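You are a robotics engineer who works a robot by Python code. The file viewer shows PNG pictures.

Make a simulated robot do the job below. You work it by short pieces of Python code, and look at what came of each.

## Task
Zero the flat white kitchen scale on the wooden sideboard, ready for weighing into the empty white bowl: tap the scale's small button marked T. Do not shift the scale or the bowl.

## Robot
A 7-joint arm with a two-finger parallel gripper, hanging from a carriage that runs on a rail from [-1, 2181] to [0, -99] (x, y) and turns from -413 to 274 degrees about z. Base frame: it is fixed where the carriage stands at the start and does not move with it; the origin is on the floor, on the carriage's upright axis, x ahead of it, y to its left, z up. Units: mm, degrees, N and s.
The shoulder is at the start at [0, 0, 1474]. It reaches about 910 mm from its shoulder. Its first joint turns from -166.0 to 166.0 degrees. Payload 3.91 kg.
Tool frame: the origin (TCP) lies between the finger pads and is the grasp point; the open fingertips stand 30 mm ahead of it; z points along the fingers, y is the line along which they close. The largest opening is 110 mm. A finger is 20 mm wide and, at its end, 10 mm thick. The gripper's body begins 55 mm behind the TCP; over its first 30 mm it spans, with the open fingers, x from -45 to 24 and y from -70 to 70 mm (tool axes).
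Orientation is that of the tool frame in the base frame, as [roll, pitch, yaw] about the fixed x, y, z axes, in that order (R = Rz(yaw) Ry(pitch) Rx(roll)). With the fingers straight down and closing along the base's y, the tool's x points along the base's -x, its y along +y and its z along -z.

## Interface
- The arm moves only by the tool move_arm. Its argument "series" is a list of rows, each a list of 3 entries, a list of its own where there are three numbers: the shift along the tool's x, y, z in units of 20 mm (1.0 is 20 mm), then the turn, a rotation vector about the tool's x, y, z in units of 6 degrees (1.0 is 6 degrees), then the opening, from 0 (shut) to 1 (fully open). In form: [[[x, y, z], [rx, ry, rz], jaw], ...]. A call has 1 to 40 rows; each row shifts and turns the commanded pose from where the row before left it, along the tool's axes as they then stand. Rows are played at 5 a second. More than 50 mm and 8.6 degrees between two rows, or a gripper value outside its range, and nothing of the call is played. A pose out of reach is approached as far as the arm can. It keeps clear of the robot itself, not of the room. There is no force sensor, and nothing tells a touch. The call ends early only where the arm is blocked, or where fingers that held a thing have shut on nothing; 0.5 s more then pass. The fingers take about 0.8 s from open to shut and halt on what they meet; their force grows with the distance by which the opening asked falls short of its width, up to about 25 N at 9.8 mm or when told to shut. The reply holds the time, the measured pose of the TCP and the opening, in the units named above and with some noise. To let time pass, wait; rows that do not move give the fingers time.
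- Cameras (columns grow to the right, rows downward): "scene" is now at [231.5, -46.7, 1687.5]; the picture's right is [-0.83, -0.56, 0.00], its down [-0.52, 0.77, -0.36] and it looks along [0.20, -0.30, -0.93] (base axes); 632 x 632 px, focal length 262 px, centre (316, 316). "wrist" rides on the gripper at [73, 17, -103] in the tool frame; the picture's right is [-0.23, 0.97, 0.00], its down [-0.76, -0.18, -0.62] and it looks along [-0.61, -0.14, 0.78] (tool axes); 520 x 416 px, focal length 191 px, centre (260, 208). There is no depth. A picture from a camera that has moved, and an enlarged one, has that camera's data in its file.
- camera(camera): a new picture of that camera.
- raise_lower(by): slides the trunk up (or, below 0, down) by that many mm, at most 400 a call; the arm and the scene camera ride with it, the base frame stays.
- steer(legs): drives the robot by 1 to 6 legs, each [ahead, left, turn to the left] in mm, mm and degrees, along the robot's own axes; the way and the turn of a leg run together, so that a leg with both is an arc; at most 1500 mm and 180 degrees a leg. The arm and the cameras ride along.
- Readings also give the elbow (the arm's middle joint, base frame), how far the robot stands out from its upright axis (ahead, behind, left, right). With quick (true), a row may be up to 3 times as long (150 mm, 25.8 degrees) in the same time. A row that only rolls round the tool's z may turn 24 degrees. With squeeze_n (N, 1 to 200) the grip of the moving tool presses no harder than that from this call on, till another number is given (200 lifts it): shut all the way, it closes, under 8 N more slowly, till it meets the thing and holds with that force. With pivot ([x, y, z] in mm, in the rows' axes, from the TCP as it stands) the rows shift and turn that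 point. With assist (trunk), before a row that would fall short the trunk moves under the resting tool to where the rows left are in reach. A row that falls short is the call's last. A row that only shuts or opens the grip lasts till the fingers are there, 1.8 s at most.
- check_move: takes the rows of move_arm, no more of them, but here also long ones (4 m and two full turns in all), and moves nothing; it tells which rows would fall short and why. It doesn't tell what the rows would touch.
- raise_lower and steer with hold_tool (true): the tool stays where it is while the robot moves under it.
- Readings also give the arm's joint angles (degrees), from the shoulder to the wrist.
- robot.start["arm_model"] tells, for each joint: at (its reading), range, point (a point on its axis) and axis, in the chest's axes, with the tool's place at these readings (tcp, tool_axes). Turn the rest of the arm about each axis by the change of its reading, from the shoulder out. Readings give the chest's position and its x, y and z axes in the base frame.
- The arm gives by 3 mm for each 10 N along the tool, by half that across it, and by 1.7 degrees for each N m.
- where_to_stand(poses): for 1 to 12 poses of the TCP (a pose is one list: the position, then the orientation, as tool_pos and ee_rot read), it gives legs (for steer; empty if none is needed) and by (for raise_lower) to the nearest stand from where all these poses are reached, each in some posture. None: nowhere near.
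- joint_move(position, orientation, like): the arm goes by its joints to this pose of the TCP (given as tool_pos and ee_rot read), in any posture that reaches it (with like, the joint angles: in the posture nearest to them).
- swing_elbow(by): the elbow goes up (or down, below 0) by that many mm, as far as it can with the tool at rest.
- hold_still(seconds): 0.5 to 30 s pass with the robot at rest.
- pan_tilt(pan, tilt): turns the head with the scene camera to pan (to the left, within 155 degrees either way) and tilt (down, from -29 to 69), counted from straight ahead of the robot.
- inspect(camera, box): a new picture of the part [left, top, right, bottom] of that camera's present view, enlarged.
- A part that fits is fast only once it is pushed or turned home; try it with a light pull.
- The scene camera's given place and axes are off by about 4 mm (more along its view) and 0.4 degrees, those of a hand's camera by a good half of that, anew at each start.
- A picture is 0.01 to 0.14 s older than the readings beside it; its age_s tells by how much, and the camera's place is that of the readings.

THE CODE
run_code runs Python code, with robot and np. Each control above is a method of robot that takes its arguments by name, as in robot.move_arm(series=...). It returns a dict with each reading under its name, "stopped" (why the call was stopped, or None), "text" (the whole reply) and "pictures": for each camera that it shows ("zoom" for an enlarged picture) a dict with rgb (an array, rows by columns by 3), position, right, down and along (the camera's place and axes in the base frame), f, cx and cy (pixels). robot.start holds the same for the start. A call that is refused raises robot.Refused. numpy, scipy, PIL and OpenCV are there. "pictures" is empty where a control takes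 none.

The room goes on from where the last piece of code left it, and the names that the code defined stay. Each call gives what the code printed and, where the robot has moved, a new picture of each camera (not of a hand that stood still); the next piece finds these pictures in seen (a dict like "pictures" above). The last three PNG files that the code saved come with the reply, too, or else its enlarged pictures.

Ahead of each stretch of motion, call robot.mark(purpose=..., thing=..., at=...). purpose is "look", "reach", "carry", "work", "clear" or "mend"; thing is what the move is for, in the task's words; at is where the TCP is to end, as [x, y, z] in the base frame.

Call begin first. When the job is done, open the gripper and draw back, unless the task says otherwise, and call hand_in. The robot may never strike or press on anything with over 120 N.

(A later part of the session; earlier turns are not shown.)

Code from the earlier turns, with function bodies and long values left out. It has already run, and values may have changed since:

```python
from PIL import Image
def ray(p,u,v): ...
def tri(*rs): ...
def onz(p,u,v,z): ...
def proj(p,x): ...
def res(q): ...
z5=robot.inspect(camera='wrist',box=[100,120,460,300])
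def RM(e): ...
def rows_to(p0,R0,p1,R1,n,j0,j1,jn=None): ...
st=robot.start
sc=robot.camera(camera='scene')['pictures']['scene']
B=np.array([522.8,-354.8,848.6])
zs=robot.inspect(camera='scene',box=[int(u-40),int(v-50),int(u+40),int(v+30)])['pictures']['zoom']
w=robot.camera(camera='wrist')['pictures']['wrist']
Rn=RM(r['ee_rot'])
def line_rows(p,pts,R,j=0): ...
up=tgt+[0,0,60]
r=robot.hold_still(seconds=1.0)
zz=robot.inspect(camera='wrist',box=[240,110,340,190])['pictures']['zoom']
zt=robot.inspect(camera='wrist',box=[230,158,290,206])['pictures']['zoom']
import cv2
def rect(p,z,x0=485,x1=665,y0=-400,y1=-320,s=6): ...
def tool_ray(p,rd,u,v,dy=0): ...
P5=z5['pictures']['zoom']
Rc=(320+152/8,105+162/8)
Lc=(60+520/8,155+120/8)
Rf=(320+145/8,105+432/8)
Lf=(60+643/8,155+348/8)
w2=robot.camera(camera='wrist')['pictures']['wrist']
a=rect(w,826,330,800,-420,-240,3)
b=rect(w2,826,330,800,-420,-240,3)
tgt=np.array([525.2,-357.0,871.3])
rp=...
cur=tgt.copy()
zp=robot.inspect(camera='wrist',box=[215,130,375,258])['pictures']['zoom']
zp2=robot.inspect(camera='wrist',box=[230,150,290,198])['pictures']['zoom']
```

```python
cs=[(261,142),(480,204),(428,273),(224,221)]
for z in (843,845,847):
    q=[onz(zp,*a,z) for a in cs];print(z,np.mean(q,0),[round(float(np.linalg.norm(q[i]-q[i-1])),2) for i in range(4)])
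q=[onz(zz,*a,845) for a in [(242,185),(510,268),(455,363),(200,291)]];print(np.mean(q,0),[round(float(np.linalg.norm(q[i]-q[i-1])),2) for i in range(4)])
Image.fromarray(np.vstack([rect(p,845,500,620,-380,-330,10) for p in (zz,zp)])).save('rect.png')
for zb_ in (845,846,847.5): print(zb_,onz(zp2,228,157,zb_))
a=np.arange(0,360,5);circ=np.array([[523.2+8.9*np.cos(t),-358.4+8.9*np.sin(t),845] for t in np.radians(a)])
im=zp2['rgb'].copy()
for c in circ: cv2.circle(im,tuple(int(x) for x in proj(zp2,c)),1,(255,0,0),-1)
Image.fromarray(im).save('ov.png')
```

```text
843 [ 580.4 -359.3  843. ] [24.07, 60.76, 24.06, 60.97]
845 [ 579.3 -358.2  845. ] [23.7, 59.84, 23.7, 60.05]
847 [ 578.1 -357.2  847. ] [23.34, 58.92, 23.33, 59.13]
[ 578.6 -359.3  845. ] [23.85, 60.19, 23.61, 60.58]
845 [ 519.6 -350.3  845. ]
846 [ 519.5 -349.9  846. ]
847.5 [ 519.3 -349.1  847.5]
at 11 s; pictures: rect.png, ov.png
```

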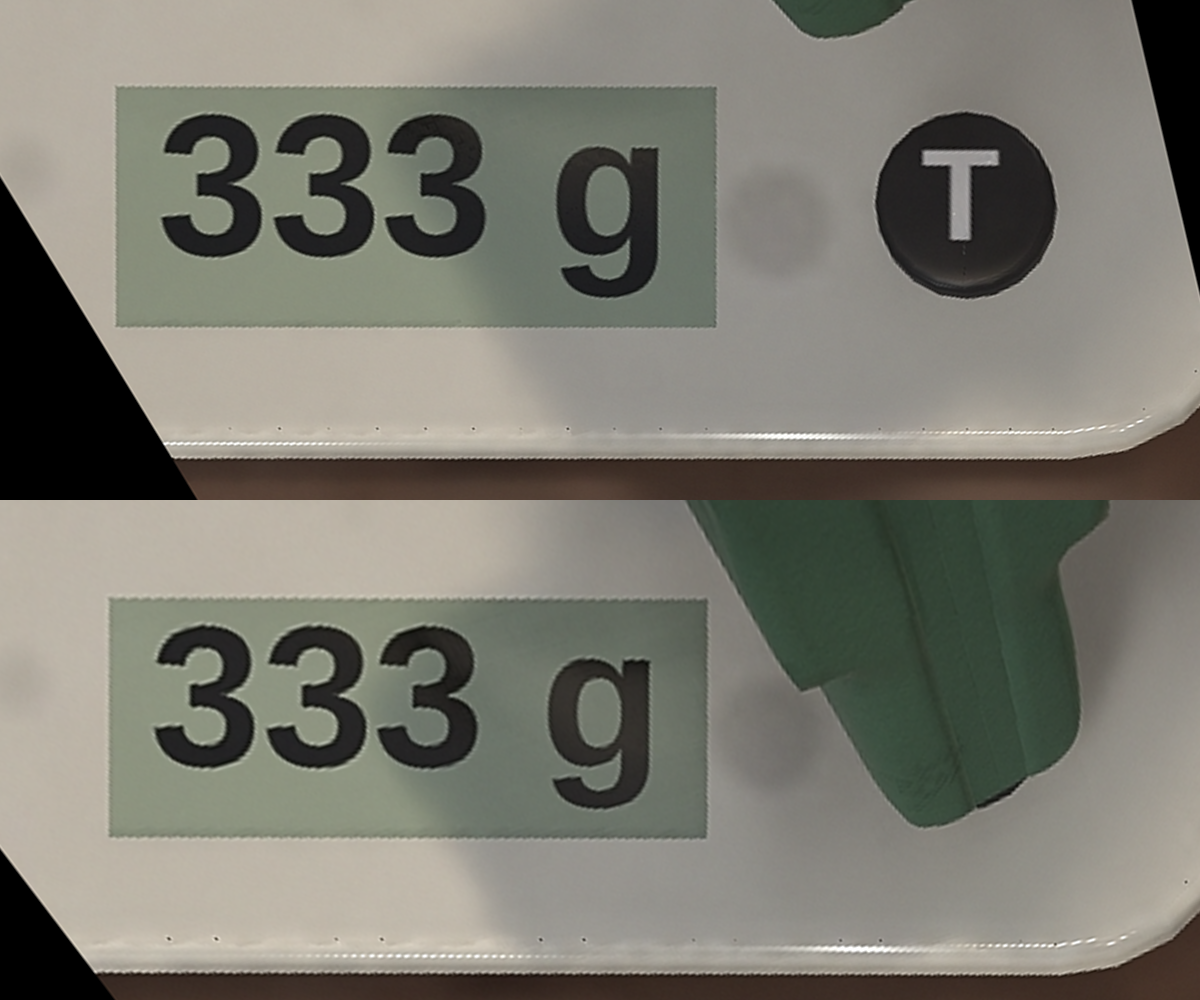

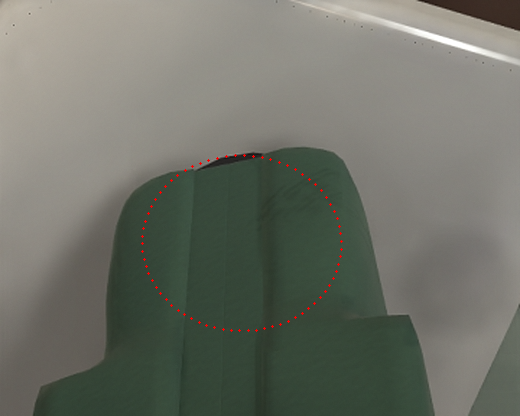

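```python
tgt=cur+[0,0,-3.5]
robot.mark(purpose='work',thing="the scale's small button marked T",at=tgt.tolist())
rp=robot.move_arm(series=line_rows(cur,[cur+[0,0,-2],tgt],Rn))
cur=tgt.copy()
print(rp['text'])
zq=robot.inspect(camera='wrist',box=[215,130,375,258])['pictures']['zoom']
Image.fromarray(zq['rgb']).save('press.png')
```

```text
clock: 12.0
tool_pos: [525.6, -358.4, 868.6]
ee_rot: [179.9, -0.2, 119.9]
grip_width: 0.3
joint angles: [26.7, 50.4, 22.7, 37.6, -17.1, -86.1, 19.7]
elbow: [257.7, -146.0, 1136.6]
joints allow a turn about the tool's z of: [160.0, -200.0]
trunk travel left (down, up): [-256.0, 324.0]
robot x, y, heading: [-1.2, 0.6, -0.0]
stands out: [586.0, 99.0, 95.0, 413.0]
chest position: [-0.3, 1.0, 1334.9]
chest axes: [[1.0, 0.0, 0.0], [0.0, 1.0, 0.0], [0.0, 0.0, 1.0]]
head pan, tilt: [-56.0, 68.8]
at 12 s; pictures: scene, wrist, press.png
```

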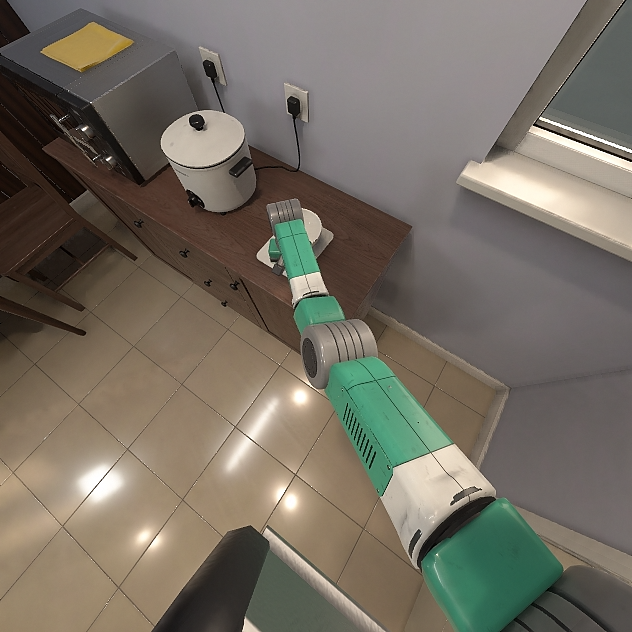

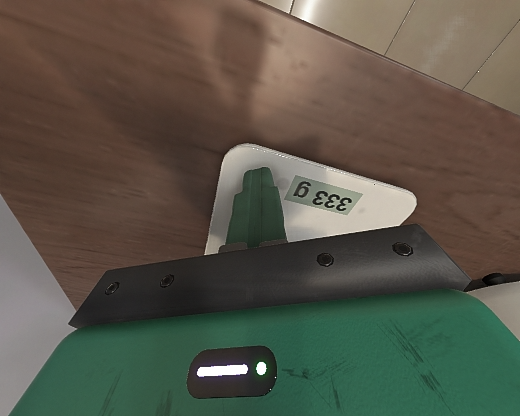

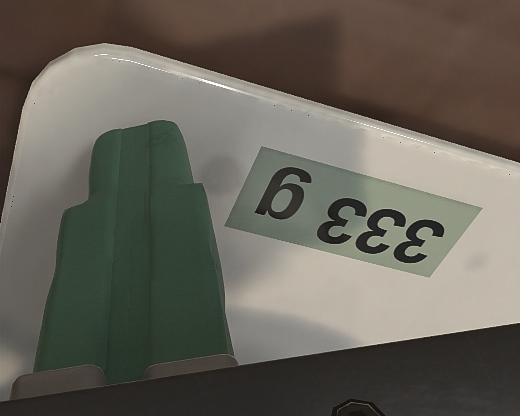

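```python
def camfix(p,ref=zp):
    a=cv2.cvtColor(rect(ref,845,545,615,-374,-328,10),cv2.COLOR_RGB2GRAY).astype('f4');b=cv2.cvtColor(rect(p,845,545,615,-374,-328,10),cv2.COLOR_RGB2GRAY).astype('f4')
    M=cv2.findTransformECC(a,b,np.eye(2,3,dtype='f4'),cv2.MOTION_AFFINE)[1]
    s=(M[0,0]+M[1,1])/2
    return M.round(4).tolist(),(p['position'][2]-845)/M[0,0],(p['position'][2]-845)/s
zq2=robot.inspect(camera='wrist',box=[215,130,375,258])
print(zq2['text'])
print(zp['position'][2]-845,camfix(zq),camfix(zq2['pictures']['zoom']),zq['age_s'])
```

```text
3.25 times; it has an f, cx and cy of its own
130.29999999999995 ([[0.9904000163078308, 0.024700000882148743, -1.6302000284194946], [0.0010000000474974513, 0.9930999875068665, 12.0802001953125]], np.float64(128.4364557814049), np.float64(128.26152109666555)) ([[0.9904000163078308, 0.02449999935925007, -1.5944000482559204], [0.0010000000474974513, 0.9930999875068665, 12.070500373840332]], np.float64(128.43840372665204), np.float64(128.26238448606264)) 0.037
at 12 s; pictures: 040_zoom.png
```

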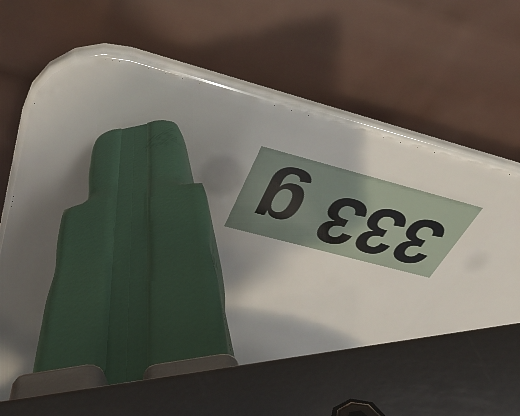

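```python
tgt=cur+[0,0,-2.0]
robot.mark(purpose='work',thing="the scale's small button marked T",at=tgt.tolist())
rp=robot.move_arm(series=line_rows(cur,[tgt],Rn))
cur=tgt.copy()
print(rp['text'])
zr=robot.inspect(camera='wrist',box=[215,130,375,258])['pictures']['zoom']
Image.fromarray(zr['rgb']).save('press.png')
print(camfix(zr))
```

```text
clock: 12.5
tool_pos: [525.7, -358.4, 868.5]
ee_rot: [179.9, -0.2, 119.9]
grip_width: 0.3
joint angles: [26.8, 50.5, 22.7, 37.4, -17.2, -86.0, 19.8]
elbow: [257.7, -146.0, 1136.6]
joints allow a turn about the tool's z of: [160.0, -200.0]
trunk travel left (down, up): [-256.0, 324.0]
robot x, y, heading: [-1.2, 0.6, -0.0]
stands out: [586.0, 99.0, 95.0, 413.0]
chest position: [-0.4, 1.1, 1335.0]
chest axes: [[1.0, 0.0, -0.0001], [0.0, 1.0, 0.0001], [0.0001, -0.0001, 1.0]]
head pan, tilt: [-56.0, 68.8]
([[0.9891999959945679, 0.025599999353289604, -0.9340000152587891], [0.0010999999940395355, 0.9923999905586243, 11.967900276184082]], np.float64(128.48244937426102), np.float64(128.2769798499454))
at 12 s; pictures: scene, wrist, press.png
```

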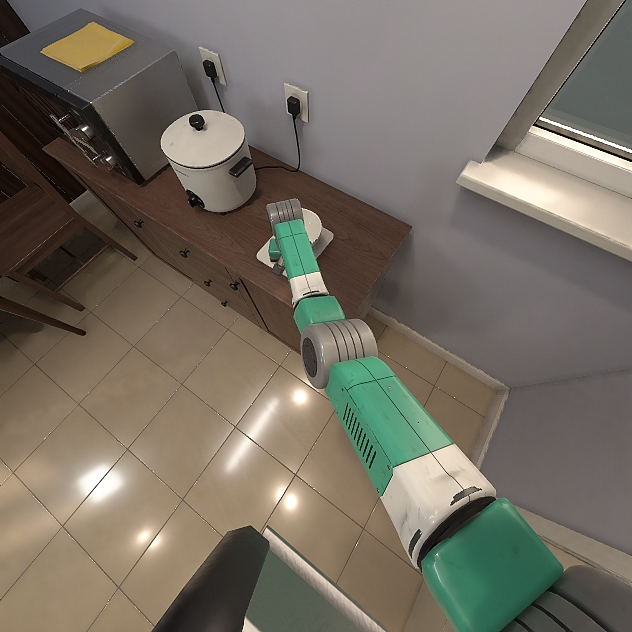

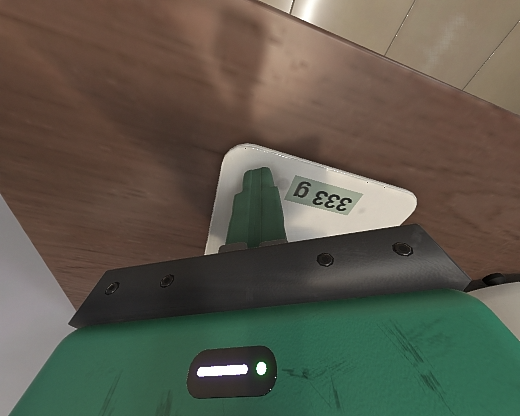

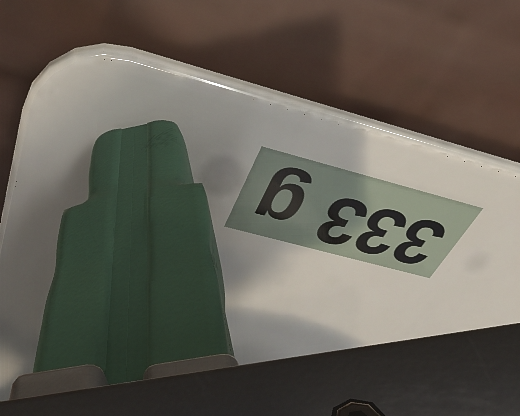

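```python
up=cur+[0,0,60]
robot.mark(purpose='clear',thing="the scale's small button marked T",at=up.tolist())
r=robot.move_arm(series=line_rows(cur,[cur+[0,0,d] for d in (10,28,48,60)],Rn))
cur=up.copy()
print(r['text'])
zz=robot.inspect(camera='wrist',box=[230,110,360,214])['pictures']['zoom']
Image.fromarray(zz['rgb']).save('after.png')
```

```text
clock: 13.7
tool_pos: [524.9, -357.8, 923.9]
ee_rot: [179.8, -0.2, 119.9]
grip_width: 0.3
joint angles: [24.9, 49.6, 22.5, 48.9, -16.8, -96.1, 18.3]
elbow: [262.0, -137.4, 1128.2]
joints allow a turn about the tool's z of: [160.0, -200.0]
trunk travel left (down, up): [-256.0, 324.0]
robot x, y, heading: [-1.2, 0.6, -0.0]
stands out: [586.0, 99.0, 94.0, 414.0]
chest position: [-0.3, 1.0, 1334.8]
chest axes: [[1.0, 0.0, 0.0], [0.0, 1.0, 0.0], [0.0, 0.0, 1.0]]
head pan, tilt: [-56.0, 68.8]
at 14 s; pictures: scene, wrist, after.png
```

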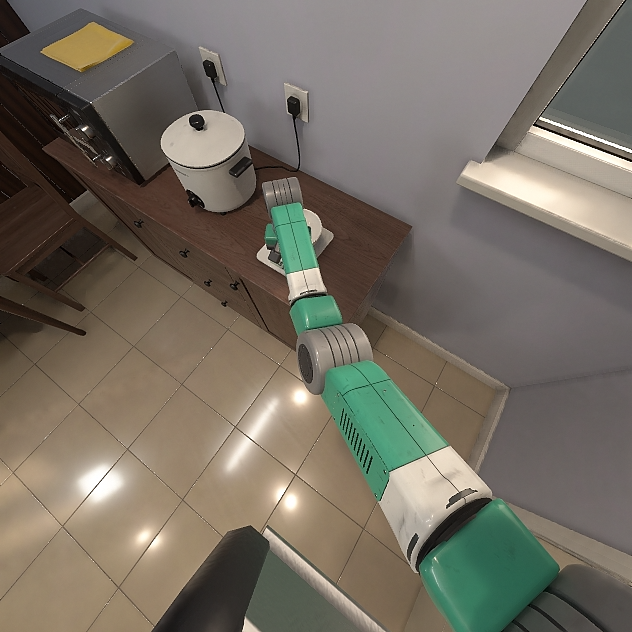

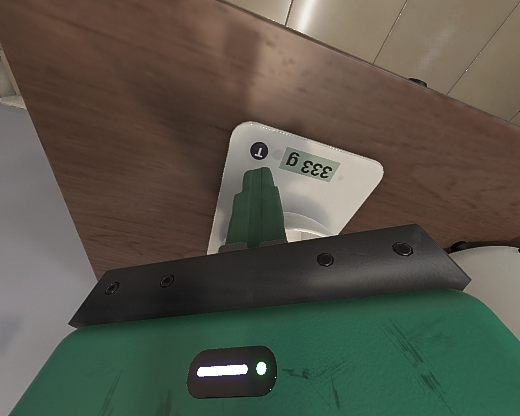

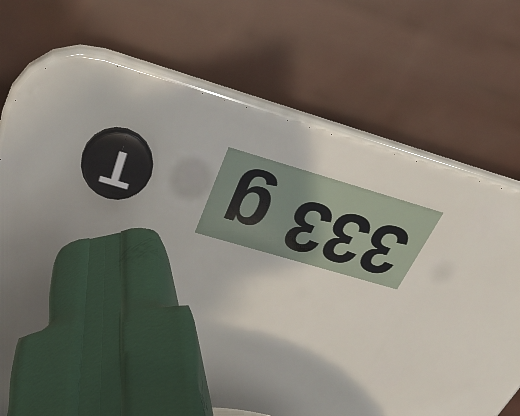

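```python
r=robot.hold_still(seconds=1.5)
zz=robot.inspect(camera='wrist',box=[230,110,360,214])['pictures']['zoom']
Image.fromarray(zz['rgb']).save('after.png')
```

```text
at 15 s; pictures: scene, wrist, after.png
```

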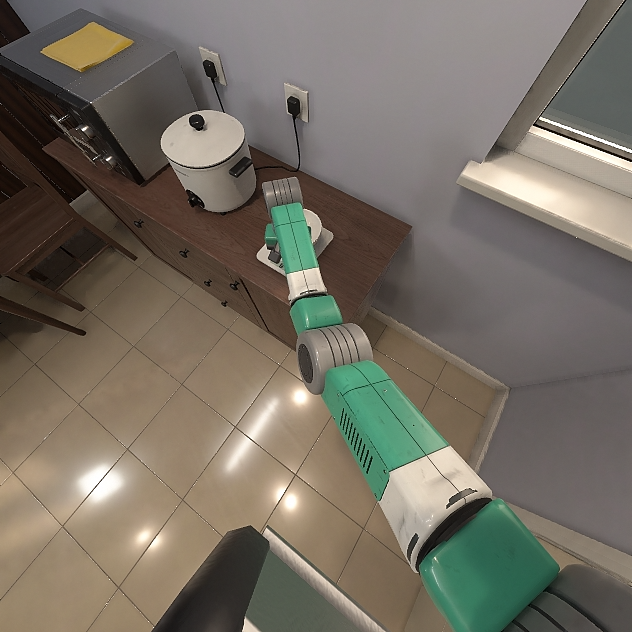

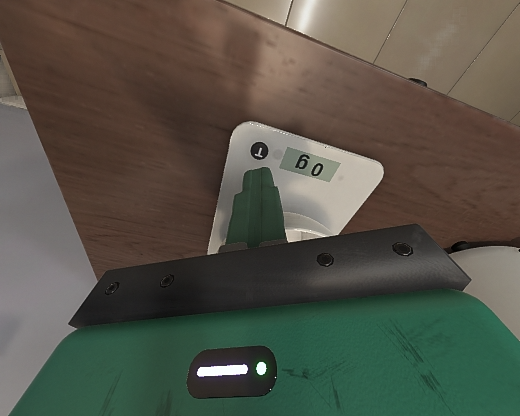

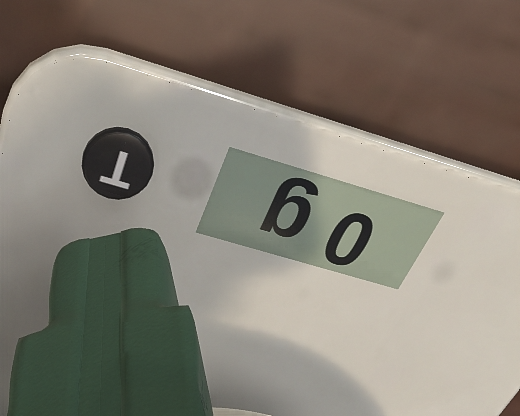

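```python
end=np.array([555,-170,958.])
rows=rows_to(cur,Rn,end,RM([180,0,137]),9,0,1)
for i,row in enumerate(rows): row[2]=float(np.clip((i-2)/5,0,1))
c=robot.check_move(series=rows)['text'];print(c)
if 'every row' in c:
    robot.mark(purpose='clear',thing="the flat white kitchen scale",at=end.tolist())
    r=robot.move_arm(series=rows);print(r['text'])
    u,v=proj(sc,B);ze=robot.inspect(camera='scene',box=[int(u-40),int(v-50),int(u+40),int(v+30)])['pictures']['zoom']
    Image.fromarray(np.hstack([zs['rgb'],ze['rgb']])).save('cmp.png')
```

```text
every row is in reach
clock: 17.3
tool_pos: [553.8, -170.2, 955.4]
ee_rot: [-179.8, -0.2, 137.5]
grip_width: 110.0
joint angles: [5.9, 38.4, 18.2, 73.6, -12.2, -110.4, 17.9]
elbow: [245.8, -38.1, 1077.9]
joints allow a turn about the tool's z of: [170.0, -220.0]
trunk travel left (down, up): [-256.0, 324.0]
robot x, y, heading: [-1.2, 0.6, -0.0]
stands out: [610.0, 94.0, 94.0, 229.0]
chest position: [-0.1, 1.0, 1334.8]
chest axes: [[1.0, 0.0, 0.0002], [0.0, 1.0, 0.0], [-0.0002, 0.0, 1.0]]
head pan, tilt: [-56.0, 68.8]
at 17 s; pictures: scene, wrist, cmp.png
```

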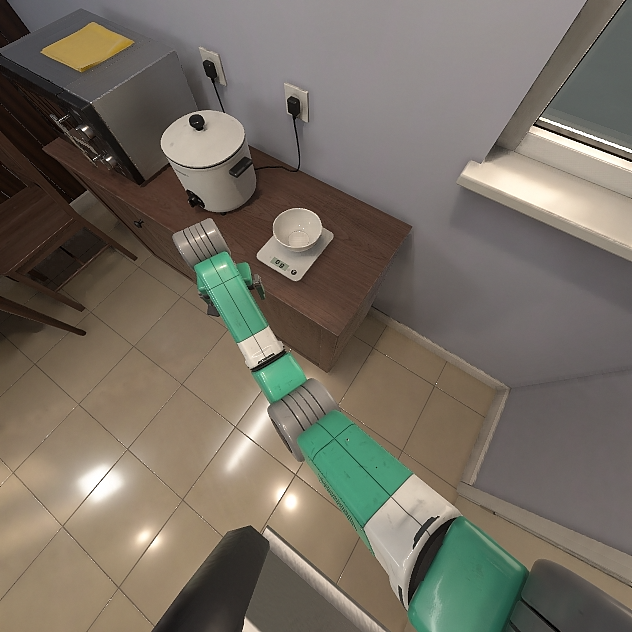

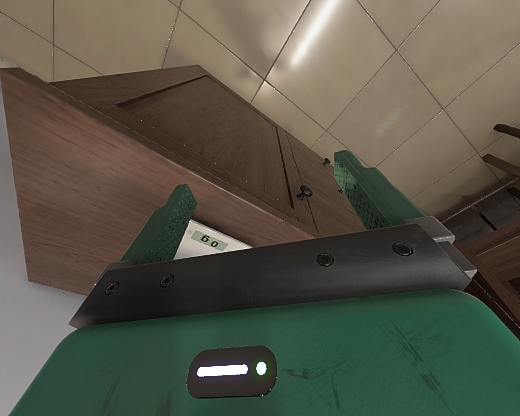

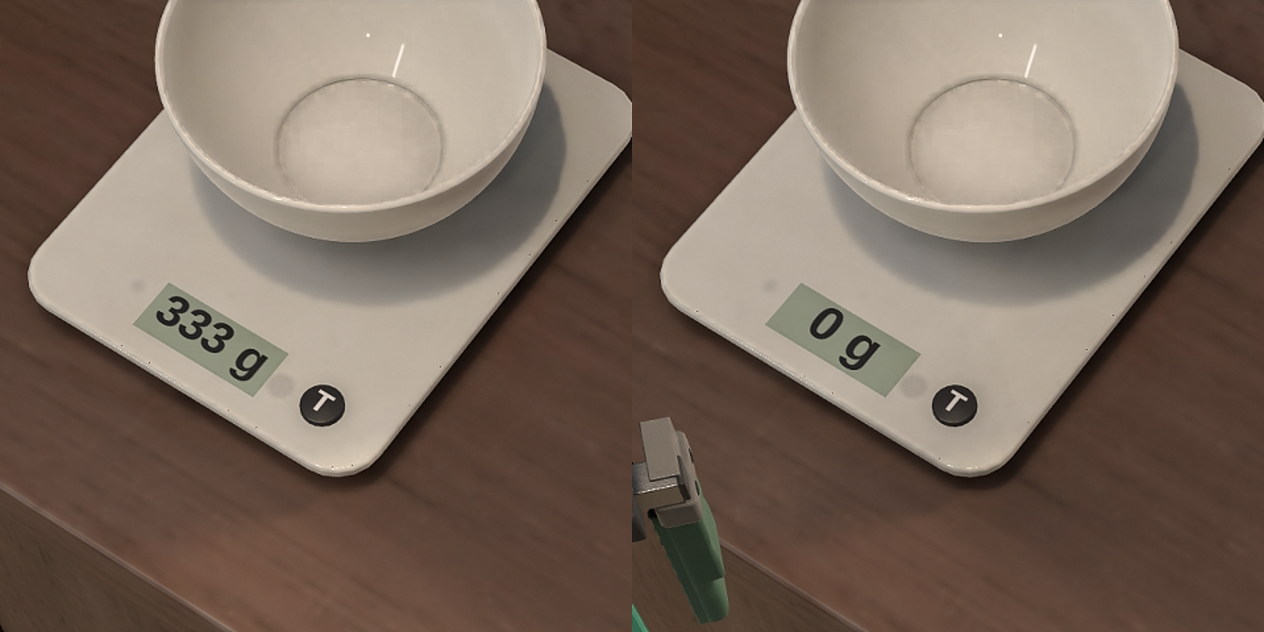

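Request:
hand_in()

```text
Handed in.
```

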